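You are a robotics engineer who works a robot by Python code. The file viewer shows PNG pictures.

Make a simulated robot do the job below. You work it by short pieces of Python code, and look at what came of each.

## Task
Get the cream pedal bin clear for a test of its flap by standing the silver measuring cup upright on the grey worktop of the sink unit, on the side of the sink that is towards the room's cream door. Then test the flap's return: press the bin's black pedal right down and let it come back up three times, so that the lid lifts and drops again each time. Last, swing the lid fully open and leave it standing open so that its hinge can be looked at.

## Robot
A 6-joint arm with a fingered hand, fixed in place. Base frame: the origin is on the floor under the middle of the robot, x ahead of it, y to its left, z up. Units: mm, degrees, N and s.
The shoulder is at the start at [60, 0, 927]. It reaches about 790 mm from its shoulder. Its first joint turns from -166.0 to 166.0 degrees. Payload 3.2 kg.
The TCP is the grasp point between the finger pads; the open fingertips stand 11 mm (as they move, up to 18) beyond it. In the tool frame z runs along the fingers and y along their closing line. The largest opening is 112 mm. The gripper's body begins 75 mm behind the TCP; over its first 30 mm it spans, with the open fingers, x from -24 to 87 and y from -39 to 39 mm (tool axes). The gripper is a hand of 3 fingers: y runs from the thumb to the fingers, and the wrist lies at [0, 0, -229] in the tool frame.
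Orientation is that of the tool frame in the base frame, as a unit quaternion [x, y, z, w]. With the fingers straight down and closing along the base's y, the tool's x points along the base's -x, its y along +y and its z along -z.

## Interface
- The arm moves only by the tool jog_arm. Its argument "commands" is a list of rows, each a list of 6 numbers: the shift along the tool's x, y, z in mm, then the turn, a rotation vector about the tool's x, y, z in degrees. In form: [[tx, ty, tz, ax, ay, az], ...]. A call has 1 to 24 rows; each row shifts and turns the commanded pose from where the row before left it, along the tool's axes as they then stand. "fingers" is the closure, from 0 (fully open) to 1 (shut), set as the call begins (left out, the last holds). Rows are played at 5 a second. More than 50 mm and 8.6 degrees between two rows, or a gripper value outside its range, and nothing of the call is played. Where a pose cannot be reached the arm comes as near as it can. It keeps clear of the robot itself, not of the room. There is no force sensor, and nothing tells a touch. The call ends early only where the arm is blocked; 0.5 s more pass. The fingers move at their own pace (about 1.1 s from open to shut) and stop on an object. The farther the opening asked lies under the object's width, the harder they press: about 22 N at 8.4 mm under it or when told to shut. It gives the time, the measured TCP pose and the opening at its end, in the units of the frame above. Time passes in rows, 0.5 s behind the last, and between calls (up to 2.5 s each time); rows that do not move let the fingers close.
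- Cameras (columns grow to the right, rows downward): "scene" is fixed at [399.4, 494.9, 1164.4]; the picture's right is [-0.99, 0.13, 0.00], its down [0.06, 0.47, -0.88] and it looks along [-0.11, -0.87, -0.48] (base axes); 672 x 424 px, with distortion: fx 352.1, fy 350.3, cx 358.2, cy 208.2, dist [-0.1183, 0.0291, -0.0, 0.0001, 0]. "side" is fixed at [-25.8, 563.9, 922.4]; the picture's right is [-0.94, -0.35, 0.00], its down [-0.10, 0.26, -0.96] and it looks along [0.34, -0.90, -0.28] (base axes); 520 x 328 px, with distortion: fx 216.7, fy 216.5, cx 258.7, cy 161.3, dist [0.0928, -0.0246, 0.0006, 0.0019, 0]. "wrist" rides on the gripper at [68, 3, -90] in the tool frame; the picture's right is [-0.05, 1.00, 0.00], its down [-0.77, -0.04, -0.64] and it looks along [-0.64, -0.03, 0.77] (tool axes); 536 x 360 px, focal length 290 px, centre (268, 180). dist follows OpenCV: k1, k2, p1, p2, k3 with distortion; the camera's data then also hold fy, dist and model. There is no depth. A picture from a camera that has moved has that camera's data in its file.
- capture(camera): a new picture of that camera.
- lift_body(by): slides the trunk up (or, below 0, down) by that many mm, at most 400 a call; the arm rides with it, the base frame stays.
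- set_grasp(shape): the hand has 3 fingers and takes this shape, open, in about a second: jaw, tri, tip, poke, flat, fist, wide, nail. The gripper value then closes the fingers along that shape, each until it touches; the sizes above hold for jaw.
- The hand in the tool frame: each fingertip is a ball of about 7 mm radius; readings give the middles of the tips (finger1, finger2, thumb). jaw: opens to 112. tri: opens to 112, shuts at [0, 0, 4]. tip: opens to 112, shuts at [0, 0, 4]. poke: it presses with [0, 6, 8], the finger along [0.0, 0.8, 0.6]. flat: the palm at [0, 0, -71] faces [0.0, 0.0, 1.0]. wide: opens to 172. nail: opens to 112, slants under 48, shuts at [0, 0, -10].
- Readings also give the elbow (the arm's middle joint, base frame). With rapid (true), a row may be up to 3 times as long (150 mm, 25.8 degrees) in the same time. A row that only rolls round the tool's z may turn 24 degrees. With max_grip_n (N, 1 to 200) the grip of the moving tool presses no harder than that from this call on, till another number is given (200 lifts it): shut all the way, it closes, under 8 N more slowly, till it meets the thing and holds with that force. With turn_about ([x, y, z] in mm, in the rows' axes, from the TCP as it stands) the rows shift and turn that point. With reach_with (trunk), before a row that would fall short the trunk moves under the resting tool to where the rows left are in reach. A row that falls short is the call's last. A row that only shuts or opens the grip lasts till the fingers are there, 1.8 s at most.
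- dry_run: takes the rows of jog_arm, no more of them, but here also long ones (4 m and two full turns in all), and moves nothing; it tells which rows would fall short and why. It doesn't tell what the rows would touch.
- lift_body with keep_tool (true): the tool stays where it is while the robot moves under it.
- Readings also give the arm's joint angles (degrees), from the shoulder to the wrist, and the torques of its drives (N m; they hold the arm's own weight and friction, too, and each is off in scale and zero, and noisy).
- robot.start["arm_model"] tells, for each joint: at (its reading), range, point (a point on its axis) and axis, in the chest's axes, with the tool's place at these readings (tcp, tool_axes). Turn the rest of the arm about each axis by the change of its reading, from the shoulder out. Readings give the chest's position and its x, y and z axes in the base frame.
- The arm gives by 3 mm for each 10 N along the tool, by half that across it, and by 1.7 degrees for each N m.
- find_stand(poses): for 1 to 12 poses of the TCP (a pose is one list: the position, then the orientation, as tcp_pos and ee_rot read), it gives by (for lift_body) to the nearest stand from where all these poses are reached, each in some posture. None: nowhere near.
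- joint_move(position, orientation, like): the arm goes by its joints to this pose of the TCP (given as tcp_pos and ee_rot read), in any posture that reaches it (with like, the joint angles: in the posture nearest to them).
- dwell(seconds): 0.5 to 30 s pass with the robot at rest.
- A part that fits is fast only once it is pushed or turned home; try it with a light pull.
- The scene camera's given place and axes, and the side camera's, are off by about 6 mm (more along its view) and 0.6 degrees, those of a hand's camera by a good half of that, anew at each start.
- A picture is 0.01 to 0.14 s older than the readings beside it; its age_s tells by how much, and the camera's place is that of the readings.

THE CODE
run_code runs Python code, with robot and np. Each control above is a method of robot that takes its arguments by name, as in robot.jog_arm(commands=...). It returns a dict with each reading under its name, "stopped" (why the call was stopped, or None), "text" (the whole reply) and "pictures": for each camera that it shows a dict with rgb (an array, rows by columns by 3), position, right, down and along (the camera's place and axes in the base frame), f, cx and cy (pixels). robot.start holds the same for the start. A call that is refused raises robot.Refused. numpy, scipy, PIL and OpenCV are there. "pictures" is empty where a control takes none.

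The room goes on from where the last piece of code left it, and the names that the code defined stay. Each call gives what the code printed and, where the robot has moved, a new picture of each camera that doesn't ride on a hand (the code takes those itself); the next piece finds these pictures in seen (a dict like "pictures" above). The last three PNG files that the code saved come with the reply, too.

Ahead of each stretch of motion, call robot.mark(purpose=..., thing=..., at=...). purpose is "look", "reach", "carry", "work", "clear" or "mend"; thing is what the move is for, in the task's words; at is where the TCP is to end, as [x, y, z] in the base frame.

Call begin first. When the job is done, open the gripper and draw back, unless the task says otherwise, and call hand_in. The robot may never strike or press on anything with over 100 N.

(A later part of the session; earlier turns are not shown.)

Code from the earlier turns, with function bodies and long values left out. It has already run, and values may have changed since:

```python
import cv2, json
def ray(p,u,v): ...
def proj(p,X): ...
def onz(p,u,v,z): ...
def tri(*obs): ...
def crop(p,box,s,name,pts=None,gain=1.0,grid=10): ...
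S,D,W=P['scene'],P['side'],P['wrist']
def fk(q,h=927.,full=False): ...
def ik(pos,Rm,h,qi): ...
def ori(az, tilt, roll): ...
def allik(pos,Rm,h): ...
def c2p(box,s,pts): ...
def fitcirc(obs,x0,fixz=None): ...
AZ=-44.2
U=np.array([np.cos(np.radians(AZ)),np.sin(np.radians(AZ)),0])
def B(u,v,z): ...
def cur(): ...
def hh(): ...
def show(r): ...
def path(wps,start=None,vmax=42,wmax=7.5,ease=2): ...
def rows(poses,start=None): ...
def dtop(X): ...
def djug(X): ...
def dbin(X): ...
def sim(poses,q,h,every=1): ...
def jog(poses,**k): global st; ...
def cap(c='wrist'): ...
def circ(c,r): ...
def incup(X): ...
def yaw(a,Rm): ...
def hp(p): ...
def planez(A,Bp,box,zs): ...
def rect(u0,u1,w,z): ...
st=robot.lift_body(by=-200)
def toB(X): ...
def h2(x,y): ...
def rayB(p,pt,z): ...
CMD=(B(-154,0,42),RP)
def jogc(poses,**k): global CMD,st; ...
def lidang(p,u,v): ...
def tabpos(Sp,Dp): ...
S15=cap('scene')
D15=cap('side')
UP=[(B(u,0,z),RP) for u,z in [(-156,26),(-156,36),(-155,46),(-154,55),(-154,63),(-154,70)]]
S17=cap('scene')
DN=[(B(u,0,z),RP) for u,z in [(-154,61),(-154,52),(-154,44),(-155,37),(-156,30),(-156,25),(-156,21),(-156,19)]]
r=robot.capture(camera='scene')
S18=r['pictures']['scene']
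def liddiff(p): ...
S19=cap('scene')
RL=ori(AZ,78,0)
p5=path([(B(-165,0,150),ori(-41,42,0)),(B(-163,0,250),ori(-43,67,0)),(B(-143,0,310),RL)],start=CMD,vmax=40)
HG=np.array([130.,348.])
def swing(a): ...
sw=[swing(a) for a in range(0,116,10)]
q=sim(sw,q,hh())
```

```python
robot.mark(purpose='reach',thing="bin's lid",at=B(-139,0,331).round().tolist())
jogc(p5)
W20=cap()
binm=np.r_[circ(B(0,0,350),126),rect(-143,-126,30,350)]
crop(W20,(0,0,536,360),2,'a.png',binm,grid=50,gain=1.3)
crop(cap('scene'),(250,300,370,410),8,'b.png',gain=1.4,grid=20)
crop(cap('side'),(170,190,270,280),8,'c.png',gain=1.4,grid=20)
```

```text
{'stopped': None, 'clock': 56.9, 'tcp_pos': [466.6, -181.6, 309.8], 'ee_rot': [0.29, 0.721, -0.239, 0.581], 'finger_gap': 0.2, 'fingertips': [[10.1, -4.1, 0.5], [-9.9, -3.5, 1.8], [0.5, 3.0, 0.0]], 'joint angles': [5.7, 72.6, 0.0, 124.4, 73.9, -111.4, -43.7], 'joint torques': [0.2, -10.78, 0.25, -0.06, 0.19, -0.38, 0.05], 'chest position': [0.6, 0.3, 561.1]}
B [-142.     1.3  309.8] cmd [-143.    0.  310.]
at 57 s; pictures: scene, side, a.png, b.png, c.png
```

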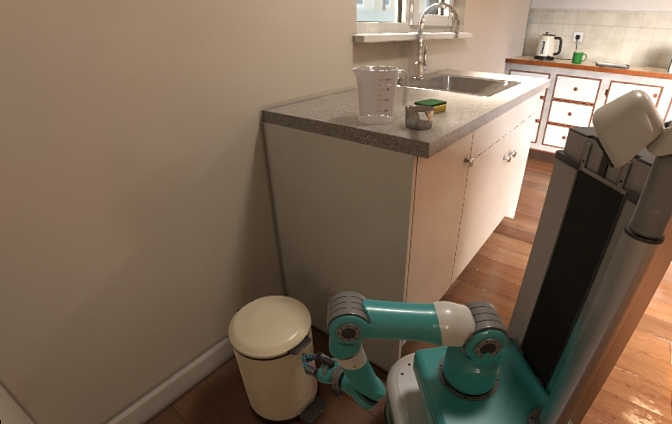

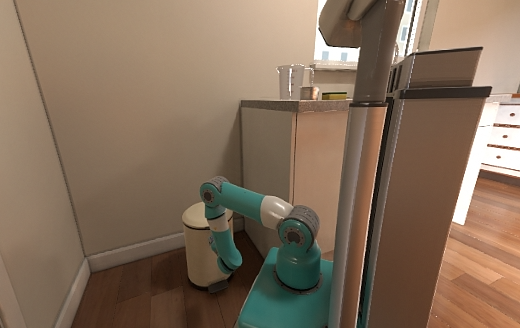

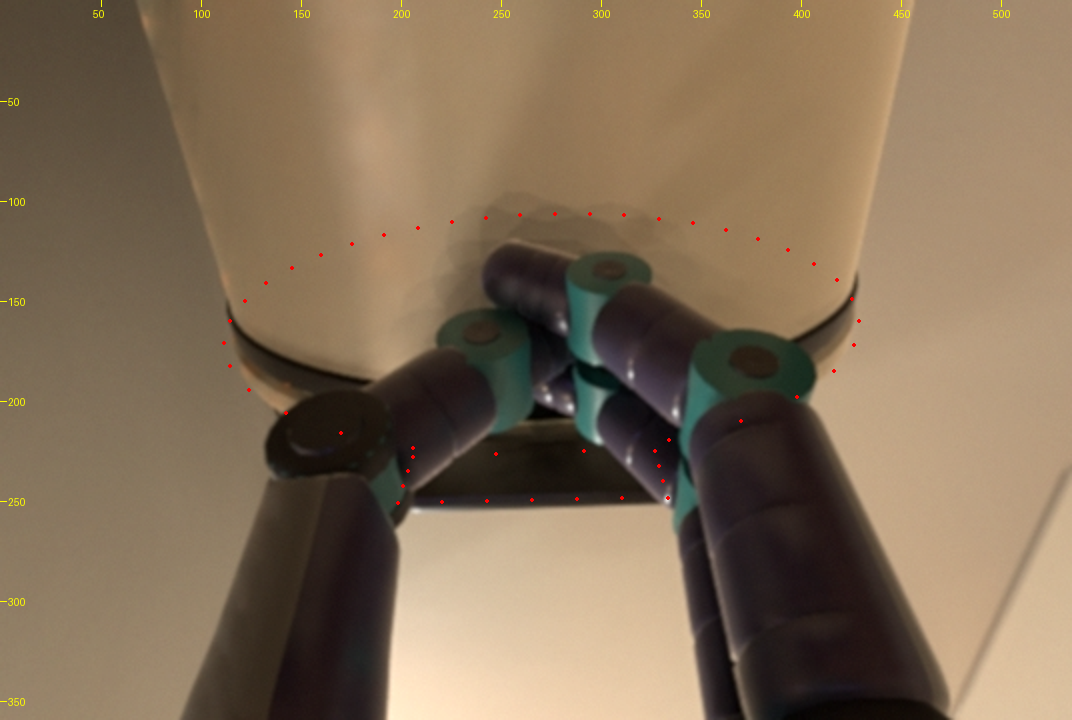

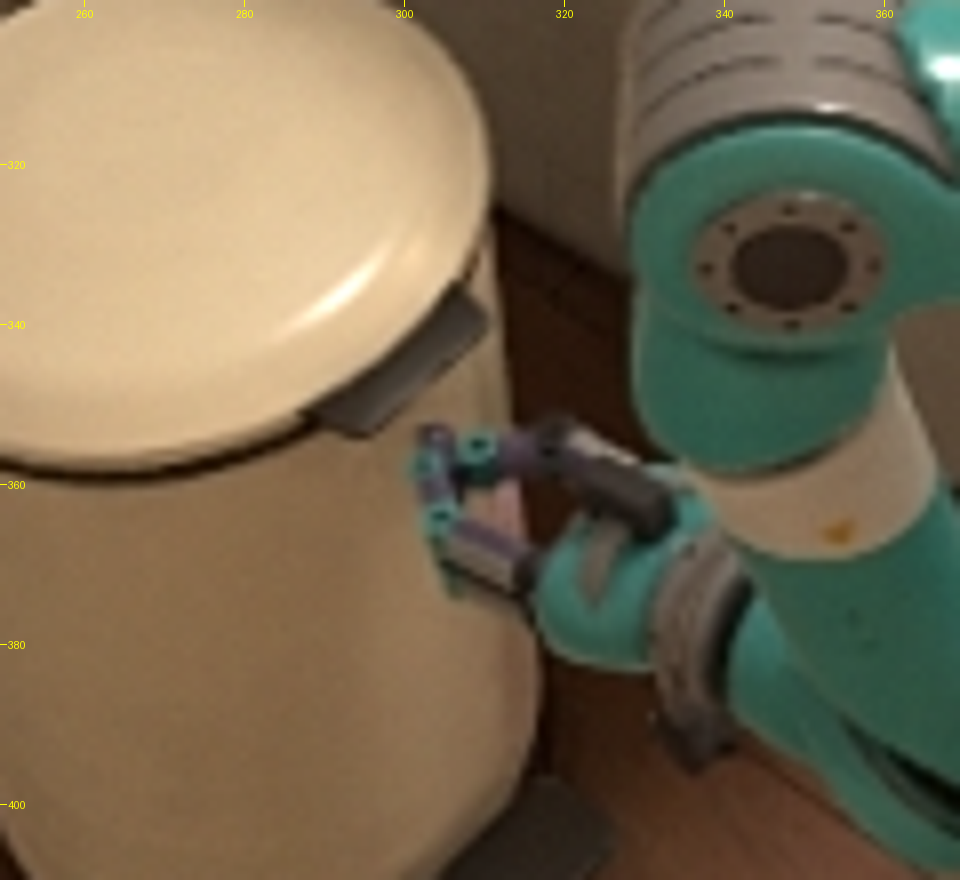

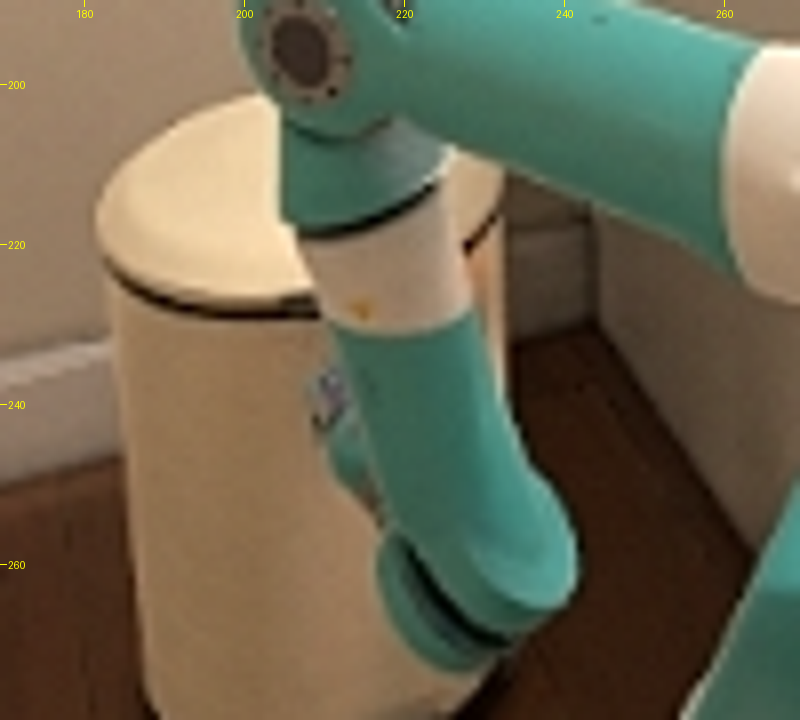

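```python
HG=np.array([129.,349.])
robot.mark(purpose='work',thing="bin's lid",at=swing(100)[0].round().tolist())
s1=[(B(-139.5,0,320),RL),swing(0)]+[swing(a) for a in (3,7,12,18,24,30,35)]
jogc(s1)
W21=cap()
crop(W21,(0,0,536,360),2,'a.png',grid=50,gain=1.3)
crop(cap('scene'),(190,220,370,390),5,'b.png',gain=1.4,grid=20)
crop(cap('side'),(160,140,270,260),7,'c.png',gain=1.4,grid=20)
```

```text
{'stopped': None, 'clock': 59.7, 'tcp_pos': [508.3, -218.0, 479.4], 'ee_rot': [0.29, 0.715, -0.244, 0.588], 'finger_gap': 0.2, 'fingertips': [[10.1, -4.1, 0.5], [-10.2, -2.9, 0.9], [0.5, 3.0, 0.0]], 'joint angles': [12.2, 38.2, 0.0, 130.5, 57.7, -82.4, -73.2], 'joint torques': [0.72, -8.78, 0.3, -2.99, -0.35, -0.4, 0.04], 'chest position': [0.4, 0.4, 561.1]}
B [-86.7   4.3 479.4] cmd [-85.4  -0.  478.4]
at 60 s; pictures: scene, side, a.png, b.png, c.png
```

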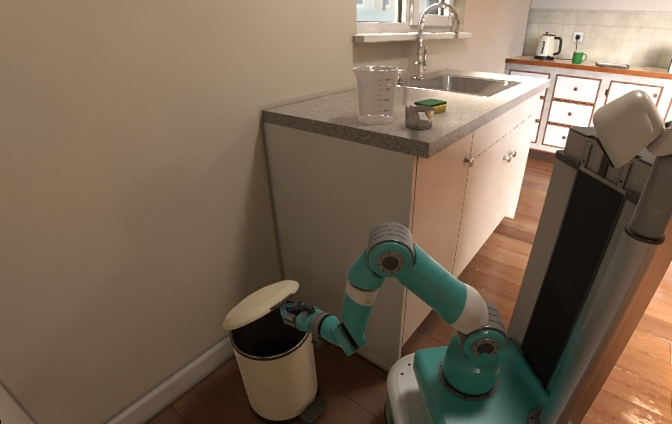

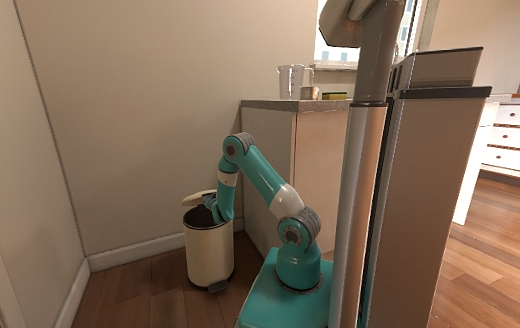

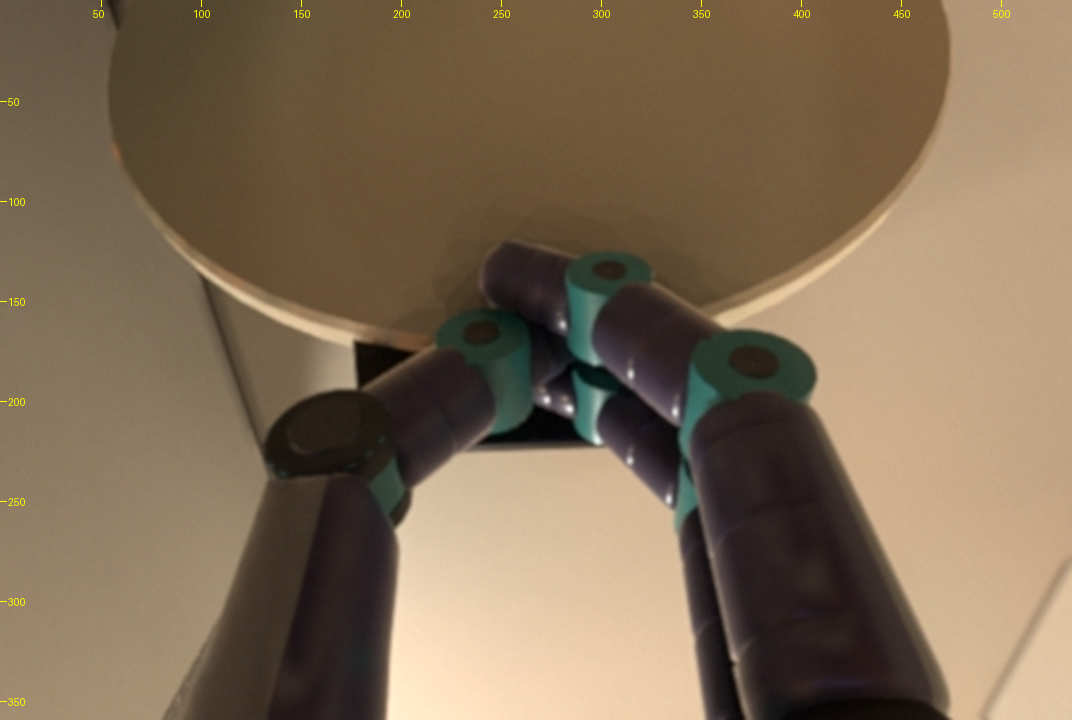

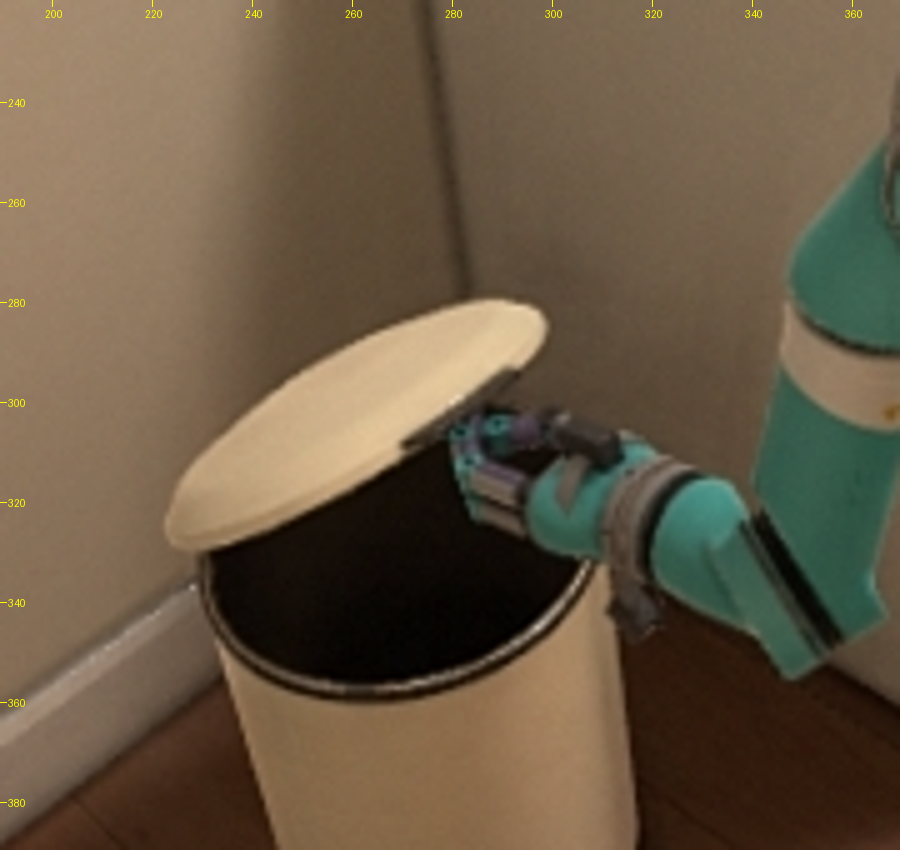

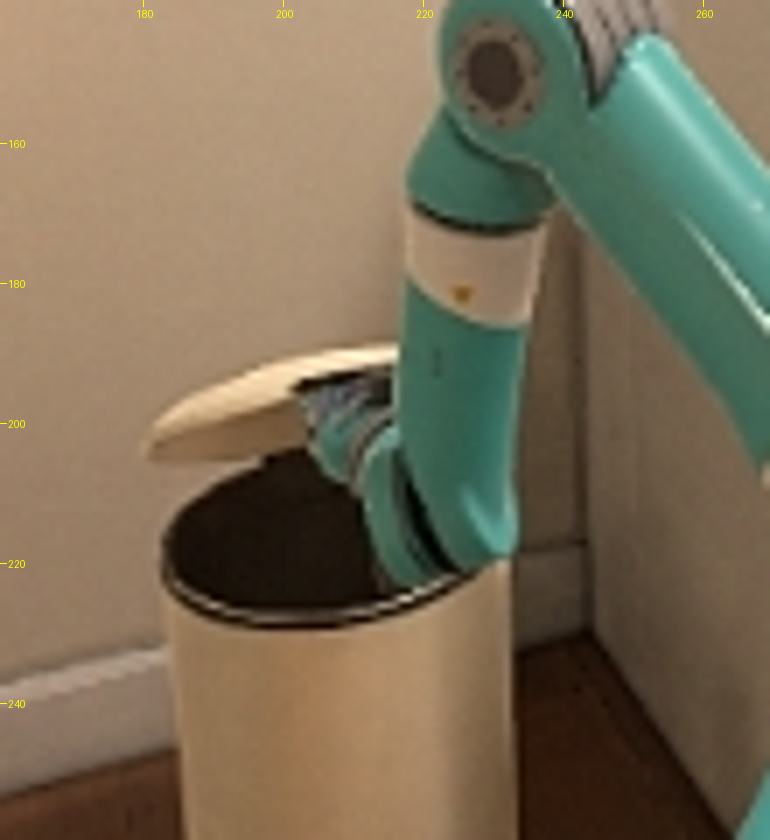

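```python
jogc([swing(a) for a in (39,45,52,59,66,72,77,81,84)])
W22=cap();S22=cap('scene');D22=cap('side')
crop(W22,(0,0,536,360),2,'a.png',grid=50,gain=1.3)
crop(S22,(170,210,350,424),4,'b.png',gain=1.4,grid=20)
crop(D22,(160,140,270,300),5,'c.png',gain=1.4,grid=20)
```

```text
{'stopped': None, 'clock': 64.5, 'tcp_pos': [638.3, -346.9, 579.3], 'ee_rot': [0.26, 0.673, -0.253, 0.645], 'finger_gap': 0.2, 'fingertips': [[10.1, -4.1, 0.5], [-9.8, -2.4, 1.8], [0.5, 3.0, 0.0]], 'joint angles': [25.0, 46.3, 0.0, 86.4, 39.1, -50.5, -95.7], 'joint torques': [0.41, -13.48, 0.14, -3.95, -0.08, -0.6, 0.06], 'chest position': [0.6, 0.3, 561.1]}
B [ 96.4   2.5 579.3] cmd [ 9.430e+01 -1.000e-01  5.796e+02]
at 65 s; pictures: scene, side, a.png, b.png, c.png
```

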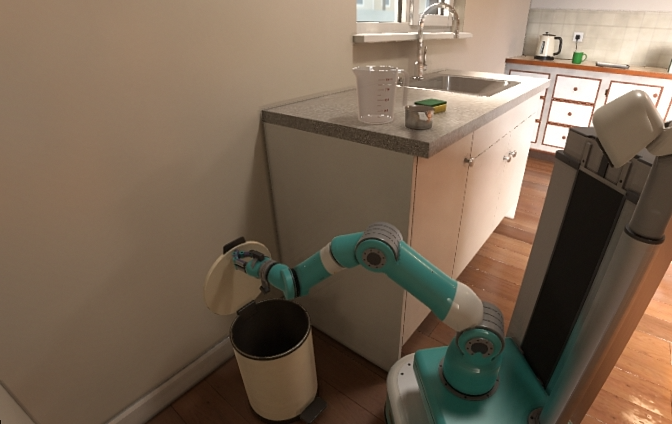

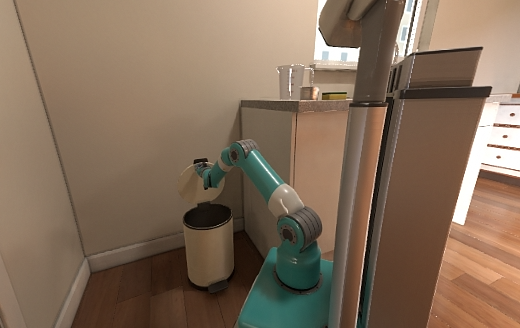

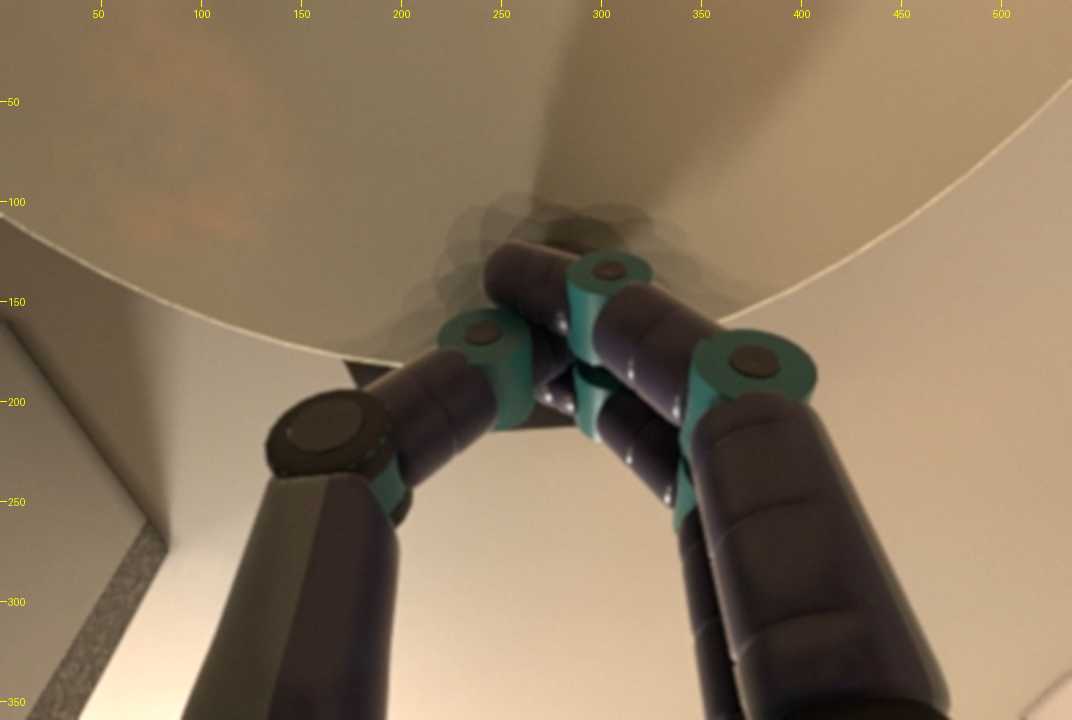

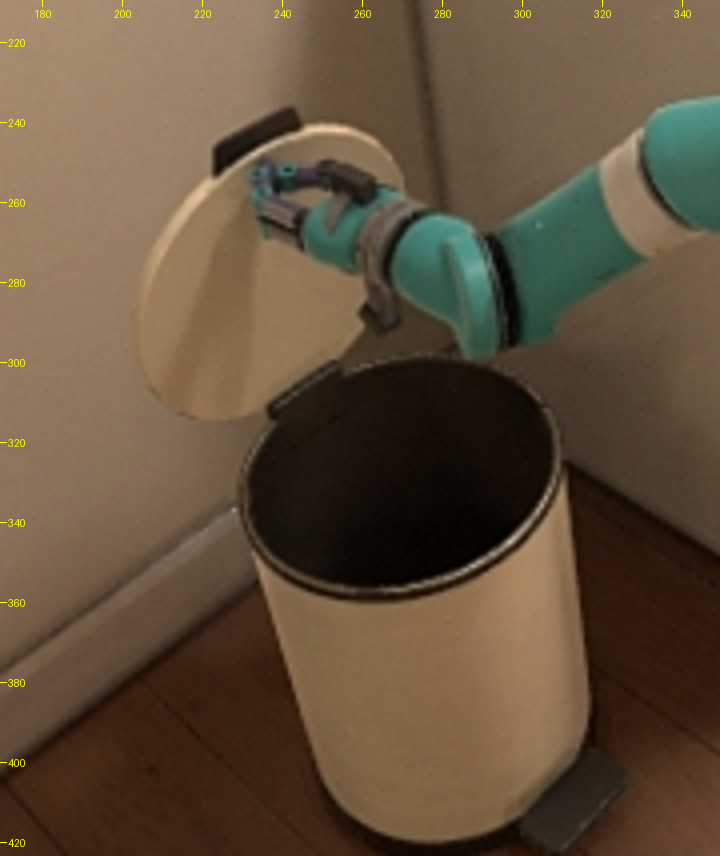

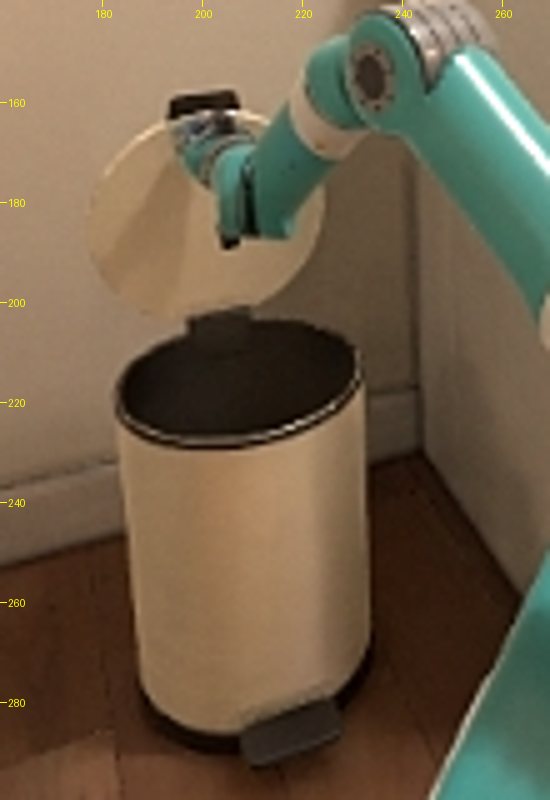

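```python
def binshift(p):
    a=S22['rgb'][335:424,225:330].astype(np.float32).mean(2);b=p['rgb'][335:424,225:330].astype(np.float32).mean(2)
    return np.round(cv2.phaseCorrelate(a,b)[0],2),np.abs(a-b).mean().round(2)
jogc([swing(a) for a in (87,90,92)])
W23=cap();S23=cap('scene');D23=cap('side')
print(binshift(S23))
crop(W23,(0,0,536,360),2,'a.png',grid=50,gain=1.3)
crop(S23,(170,210,350,424),4,'b.png',gain=1.4,grid=20)
```

```text
{'stopped': None, 'clock': 67.5, 'tcp_pos': [661.8, -368.5, 580.7], 'ee_rot': [0.254, 0.675, -0.247, 0.648], 'finger_gap': 0.2, 'fingertips': [[10.1, -4.1, 0.5], [-9.8, -2.4, 1.8], [0.5, 3.0, 0.0]], 'joint angles': [26.8, 51.5, 0.0, 75.1, 36.0, -42.8, -99.0], 'joint torques': [0.48, -14.42, 0.05, -3.85, -0.2, -0.63, 0.07], 'chest position': [0.6, 0.3, 561.1]}
B [128.3   3.4 580.7] cmd [ 1.281e+02 -1.000e-01  5.812e+02]
(array([ 0.03, -0.02]), np.float32(0.89))
at 68 s; pictures: scene, side, a.png, b.png
```

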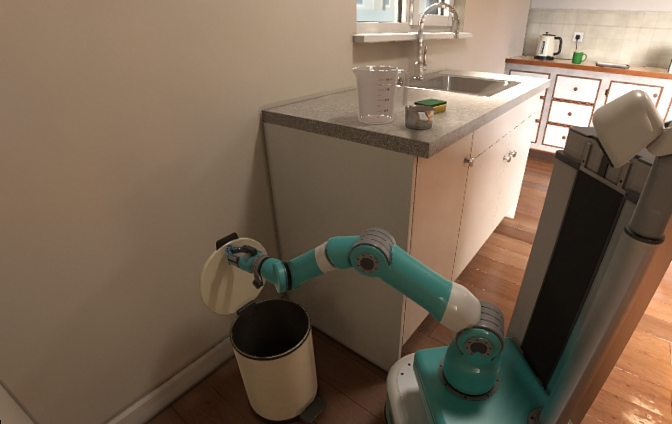

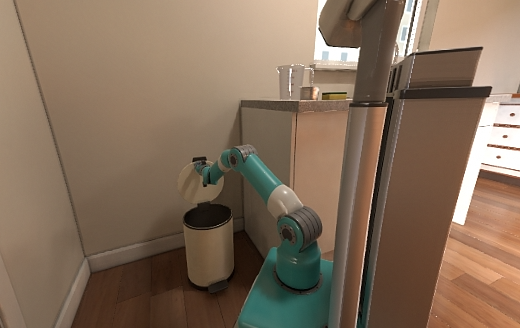

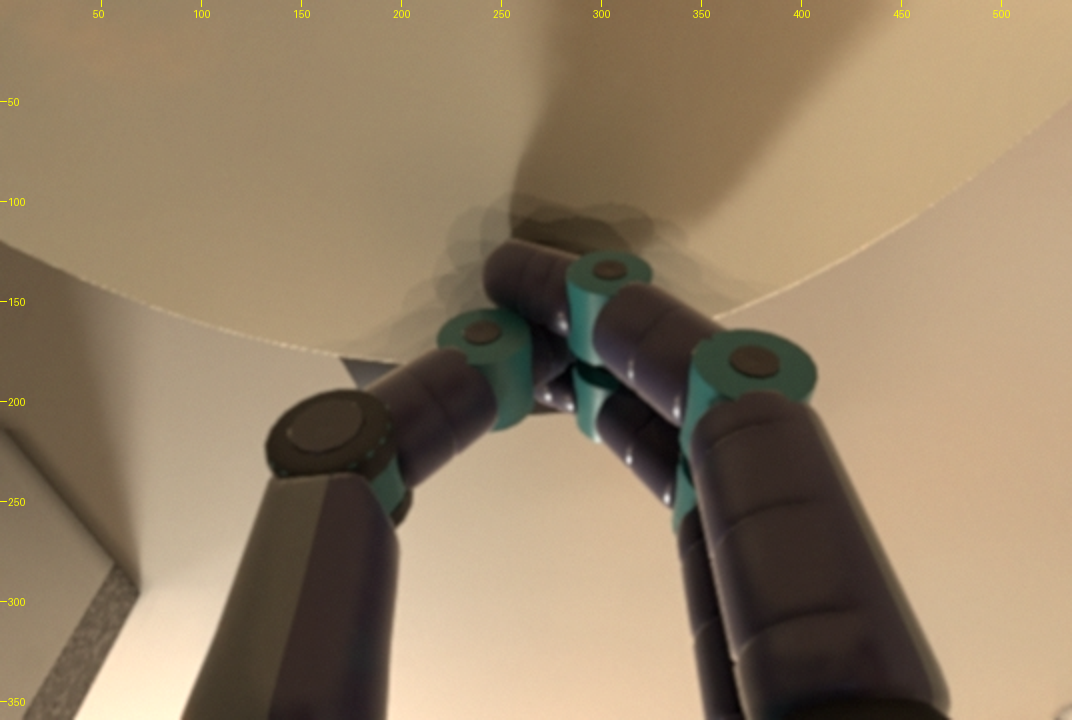

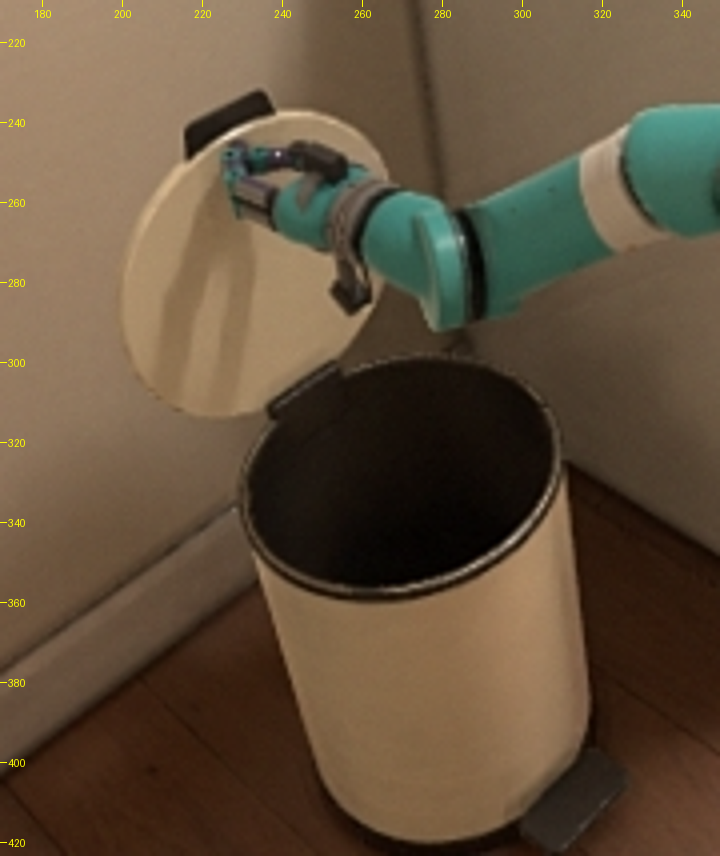

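```python
W24=cap();S24=cap('scene')
print(np.abs(W24['rgb'].astype(float)-W23['rgb']).mean(),np.abs(S24['rgb'][225:320,190:270].astype(float)-S23['rgb'][225:320,190:270]).mean())
crop(W24,(0,0,536,360),2,'a.png',grid=50,gain=1.3)
crop(S24,(170,210,350,424),4,'b.png',gain=1.4,grid=20)
```

```text
6.771398217247098 2.5764912280701755
at 70 s; pictures: a.png, b.png
```

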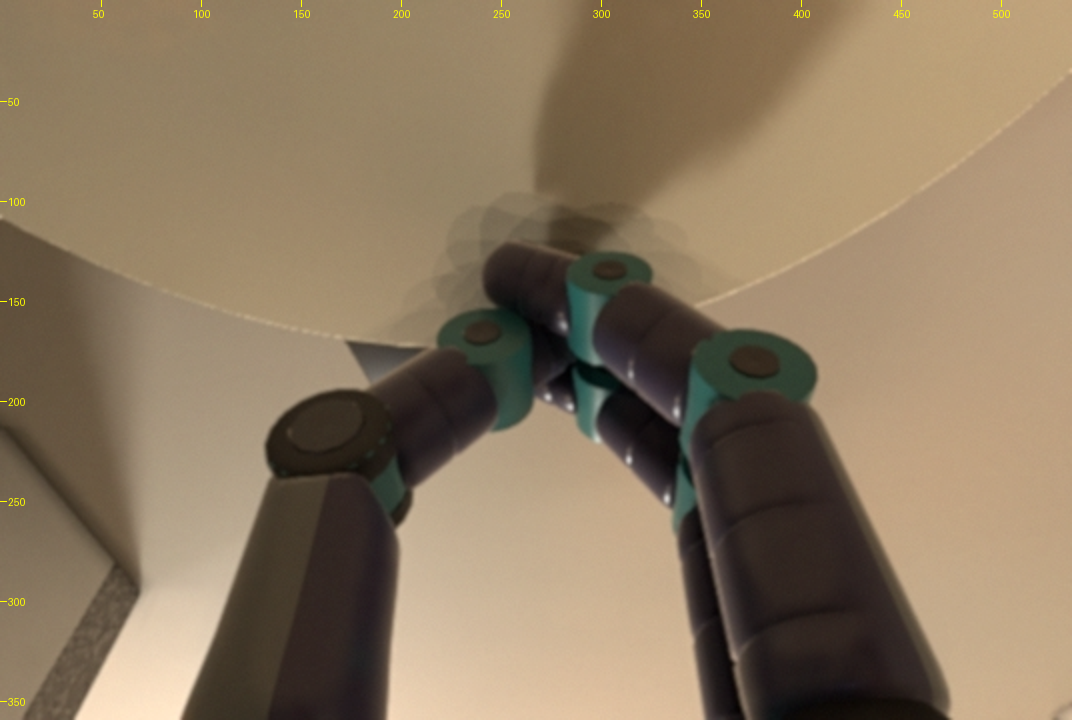

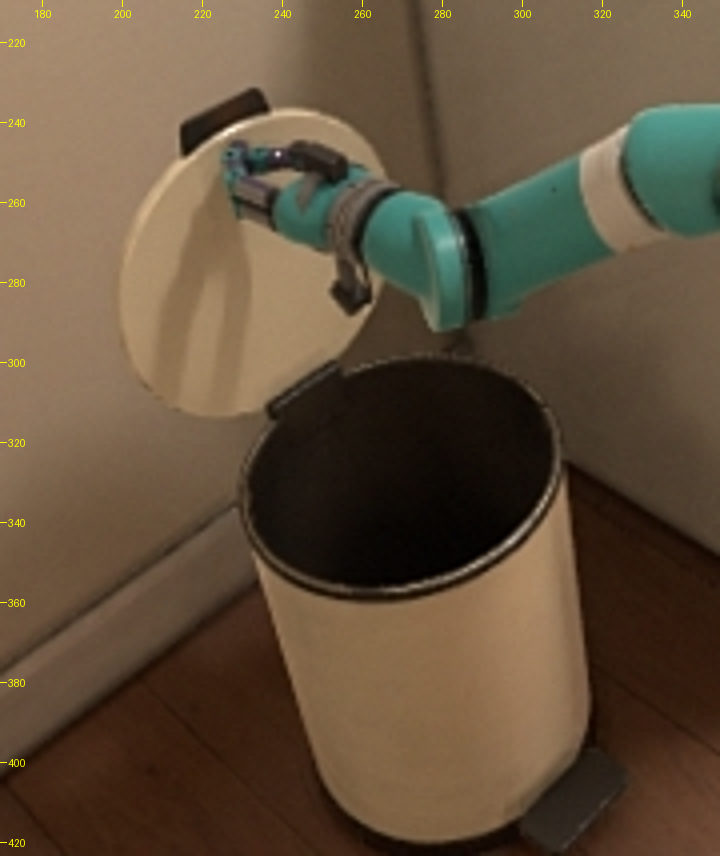

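```python
W25=cap();S25=cap('scene')
print(np.abs(W25['rgb'].astype(float)-W24['rgb']).mean(),np.abs(S25['rgb'][225:320,190:270].astype(float)-S24['rgb'][225:320,190:270]).mean())
crop(W25,(0,0,536,360),2,'a.png',grid=50,gain=1.3)
crop(S25,(170,210,350,424),4,'b.png',gain=1.4,grid=20)
```

```text
1.4809580569375345 0.8467543859649123
at 72 s; pictures: a.png, b.png
```

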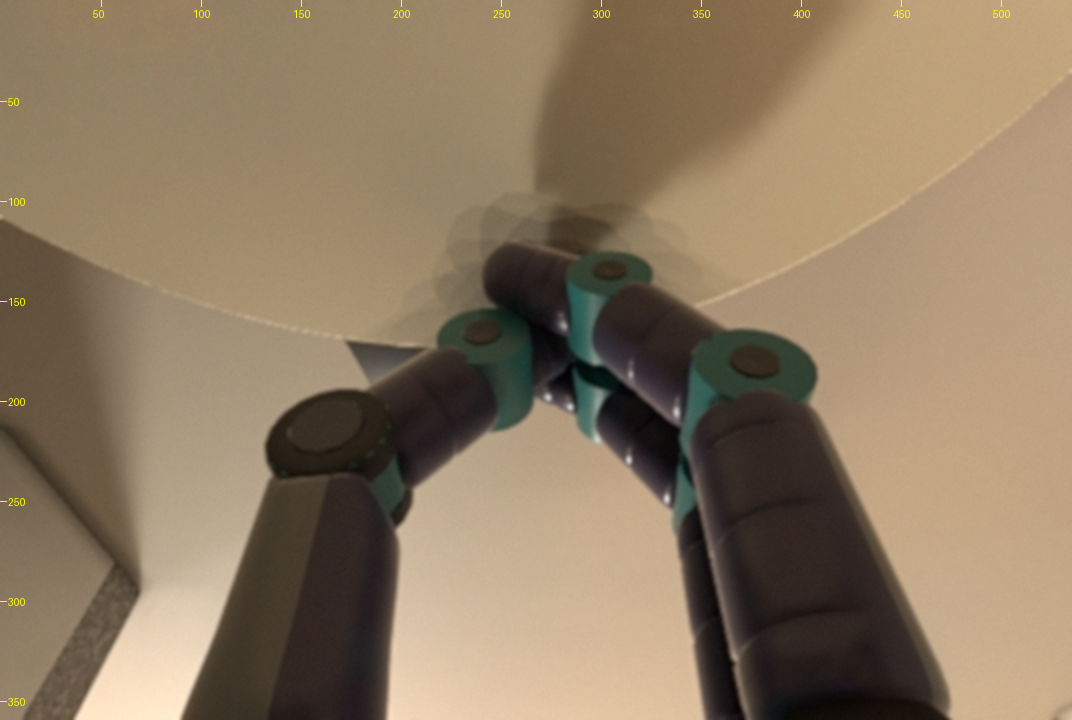

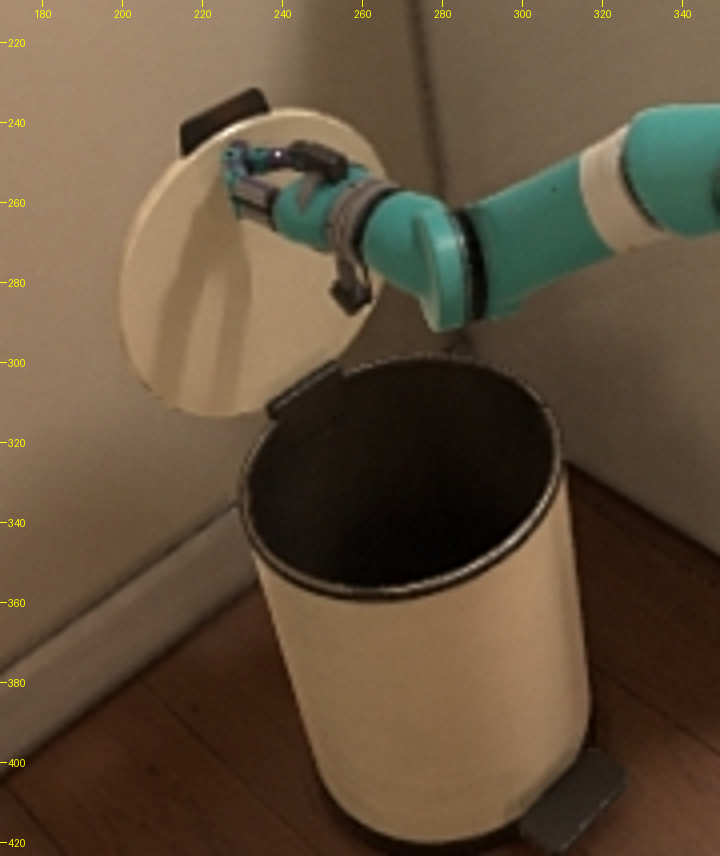

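```python
jogc([swing(a) for a in (93.2,94.2)])
W26=cap();S26=cap('scene')
print(binshift(S26),np.abs(S26['rgb'][225:320,190:222].astype(float)-S25['rgb'][225:320,190:222]).mean())
crop(W26,(0,0,536,360),2,'a.png',grid=50,gain=1.3)
crop(S26,(170,210,350,424),4,'b.png',gain=1.4,grid=20)
```

```text
{'stopped': None, 'clock': 74.6, 'tcp_pos': [667.8, -373.8, 580.8], 'ee_rot': [0.254, 0.675, -0.247, 0.647], 'finger_gap': 0.2, 'fingertips': [[10.1, -4.1, 0.5], [-9.8, -2.4, 1.8], [0.5, 3.0, 0.0]], 'joint angles': [27.0, 53.1, 0.0, 71.8, 36.3, -40.9, -100.5], 'joint torques': [1.03, -14.11, 0.01, -5.43, -0.15, -0.58, -0.03], 'chest position': [0.4, 0.4, 561.1]}
B [136.3   3.8 580.8] cmd [ 1.374e+02 -1.000e-01  5.808e+02]
(array([-0.04, -0.37]), np.float32(1.81)) 1.9633771929824562
at 75 s; pictures: scene, side, a.png, b.png
```

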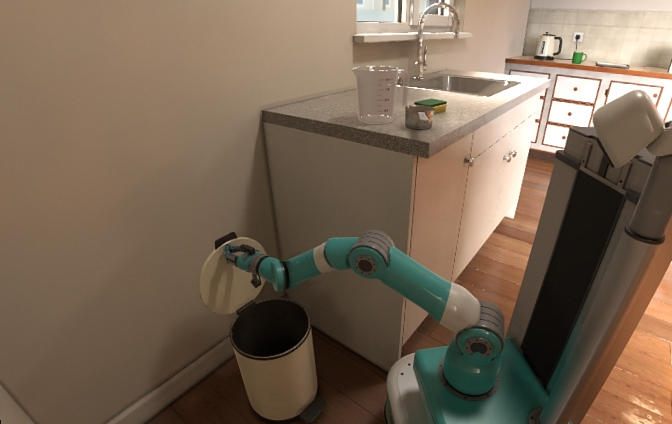

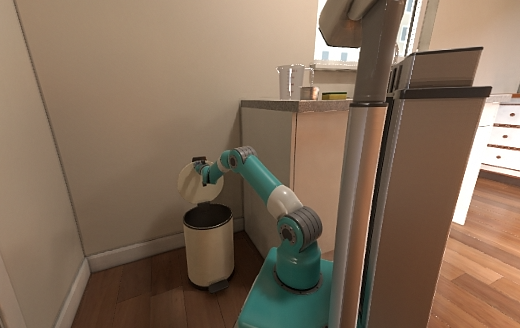

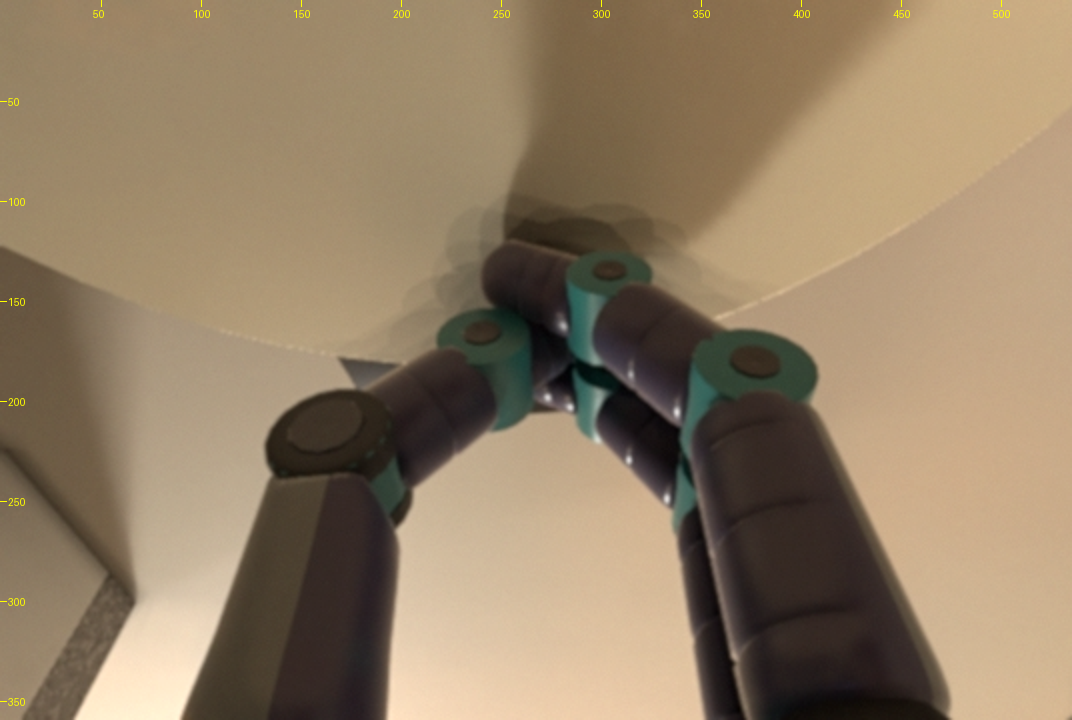

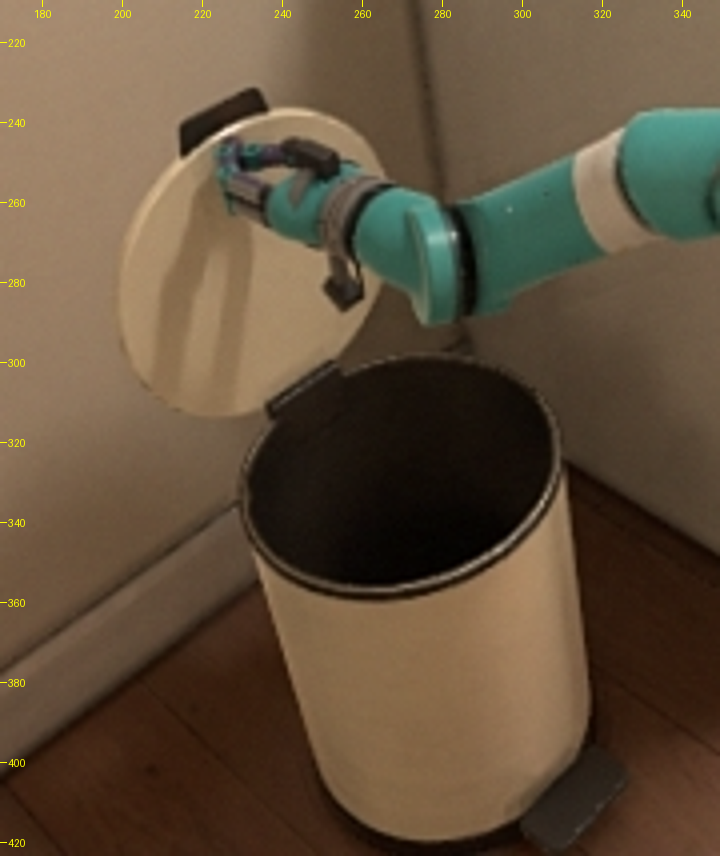

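```python
END=B(-130,0,620)
robot.mark(purpose='clear',thing="bin's lid",at=END.round().tolist())
p,Rm=CMD
jogc([(p-U*d,Rm) for d in (3,7,16,32)])
pe=path([(END,ori(-42,75,0))],start=CMD,vmax=40,ease=1)
q=sim(pe,st['joint angles'],hh(),2)
jogc(pe,fingers=0.0)
```

```text
{'stopped': None, 'clock': 75.8, 'tcp_pos': [645.4, -353.4, 578.8], 'ee_rot': [0.254, 0.675, -0.246, 0.647], 'finger_gap': 0.2, 'fingertips': [[10.1, -4.1, 0.5], [-9.8, -2.4, 1.8], [0.5, 3.0, 0.0]], 'joint angles': [26.0, 47.7, 0.0, 83.3, 36.4, -47.9, -95.5], 'joint torques': [0.37, -12.87, 0.17, -4.54, -0.05, -0.46, -0.02], 'chest position': [0.6, 0.3, 561.1]}
B [106.    2.8 578.8] cmd [ 1.054e+02 -1.000e-01  5.808e+02]
0 [ 629. -341.  584.] [ 26.  44.   0.  90.  37. -50. -94.] 0.0 arm top/jug/bin [224, 341, 196] tcp [303, 390, 189] cam [300, 361, 113]
2 [ 573. -287.  597.] [ 22.  29.   0. 110.  42. -53. -94.] 0.0 arm top/jug/bin [236, 351, 218] tcp [304, 366, 202] cam [300, 351, 133]
4 [ 516. -232.  610.] [  16.   15.    0.  126.   51.  -52. -100.] 0.0 arm top/jug/bin [251, 363, 248] tcp [304, 356, 215] cam [301, 359, 158]
6 [ 474. -191.  620.] [  10.    4.    0.  135.   62.  -50. -108.] 0.0 arm top/jug/bin [266, 380, 283] tcp [305, 358, 225] cam [301, 375, 197]
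{'stopped': None, 'clock': 77.8, 'tcp_pos': [478.4, -188.2, 619.8], 'ee_rot': [0.281, 0.74, -0.221, 0.569], 'finger_gap': 111.4, 'fingertips': [[10.2, 61.9, 3.4], [-9.3, 62.8, 5.7], [0.2, -64.0, 4.5]], 'joint angles': [9.1, 4.9, 0.0, 133.9, 63.1, -50.5, -108.5], 'joint torques': [0.44, -5.67, -0.05, -3.91, -0.16, -0.4, 0.0], 'chest position': [0.6, 0.3, 561.1]}
B [-128.9    4.8  619.8] cmd [-130.    0.  620.]
at 78 s; pictures: scene, side
```

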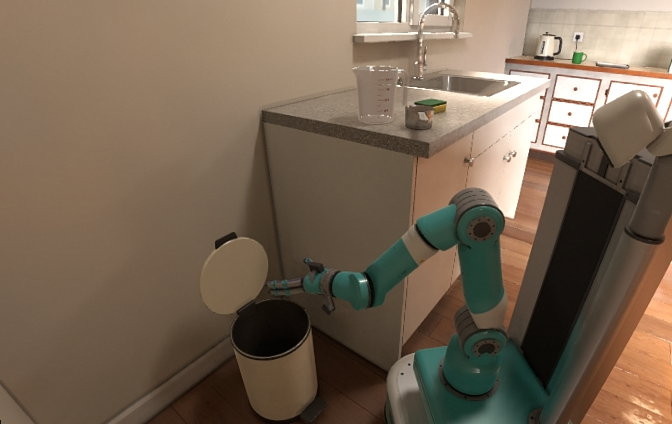

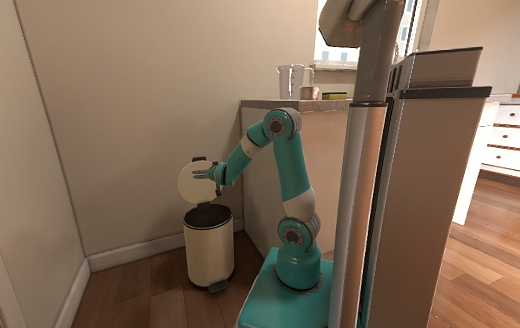

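```python
S27=cap('scene')
print('lid vs at stop',np.abs(S27['rgb'][225:320,190:220].astype(float)-S25['rgb'][225:320,190:220]).mean(),'bin',binshift(S27))
a=S['rgb'][362:424,228:330].astype(np.float32).mean(2);b=S27['rgb'][362:424,228:330].astype(np.float32).mean(2)
print('bin vs start',cv2.phaseCorrelate(a,b)[0])
crop(S27,(170,210,350,424),4,'a.png',gain=1.4,grid=20)
crop(S27,(250,50,490,170),5,'b.png',gain=1.2)
```

```text
lid vs at stop 3.6130994152046783 bin (array([ 0.03, -0.06]), np.float32(1.64))
bin vs start (0.10067129127192942, -0.2582871110394862)
at 78 s; pictures: a.png, b.png
```

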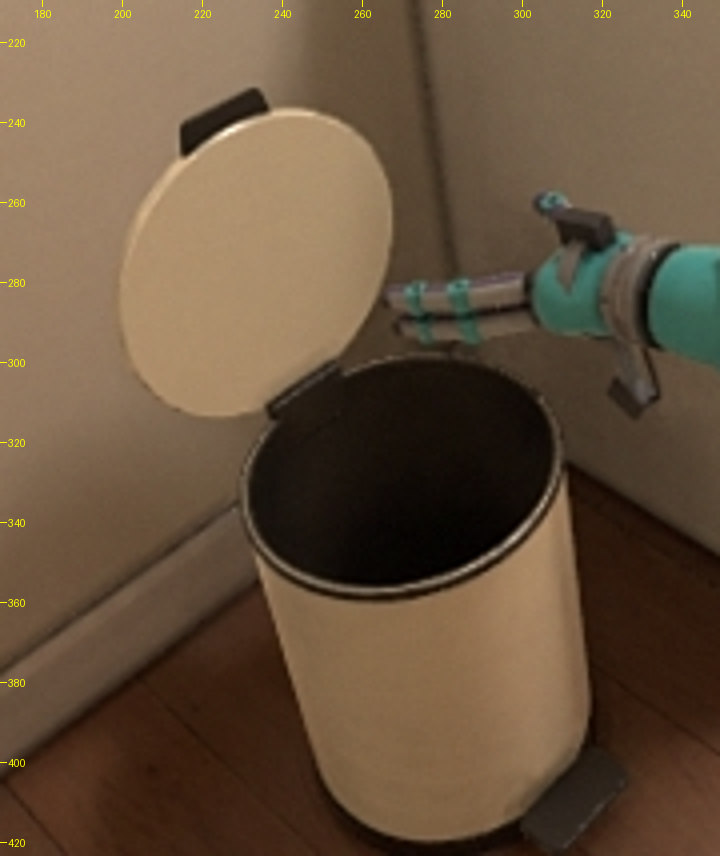

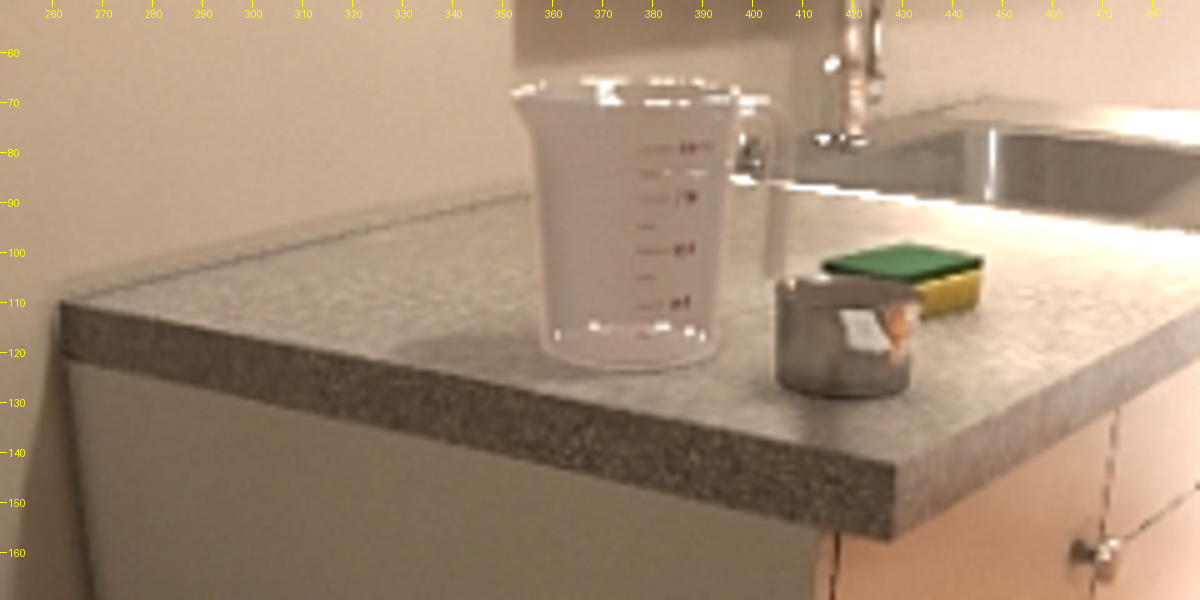

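Request:
hand_in()

```text
Handed in.
```

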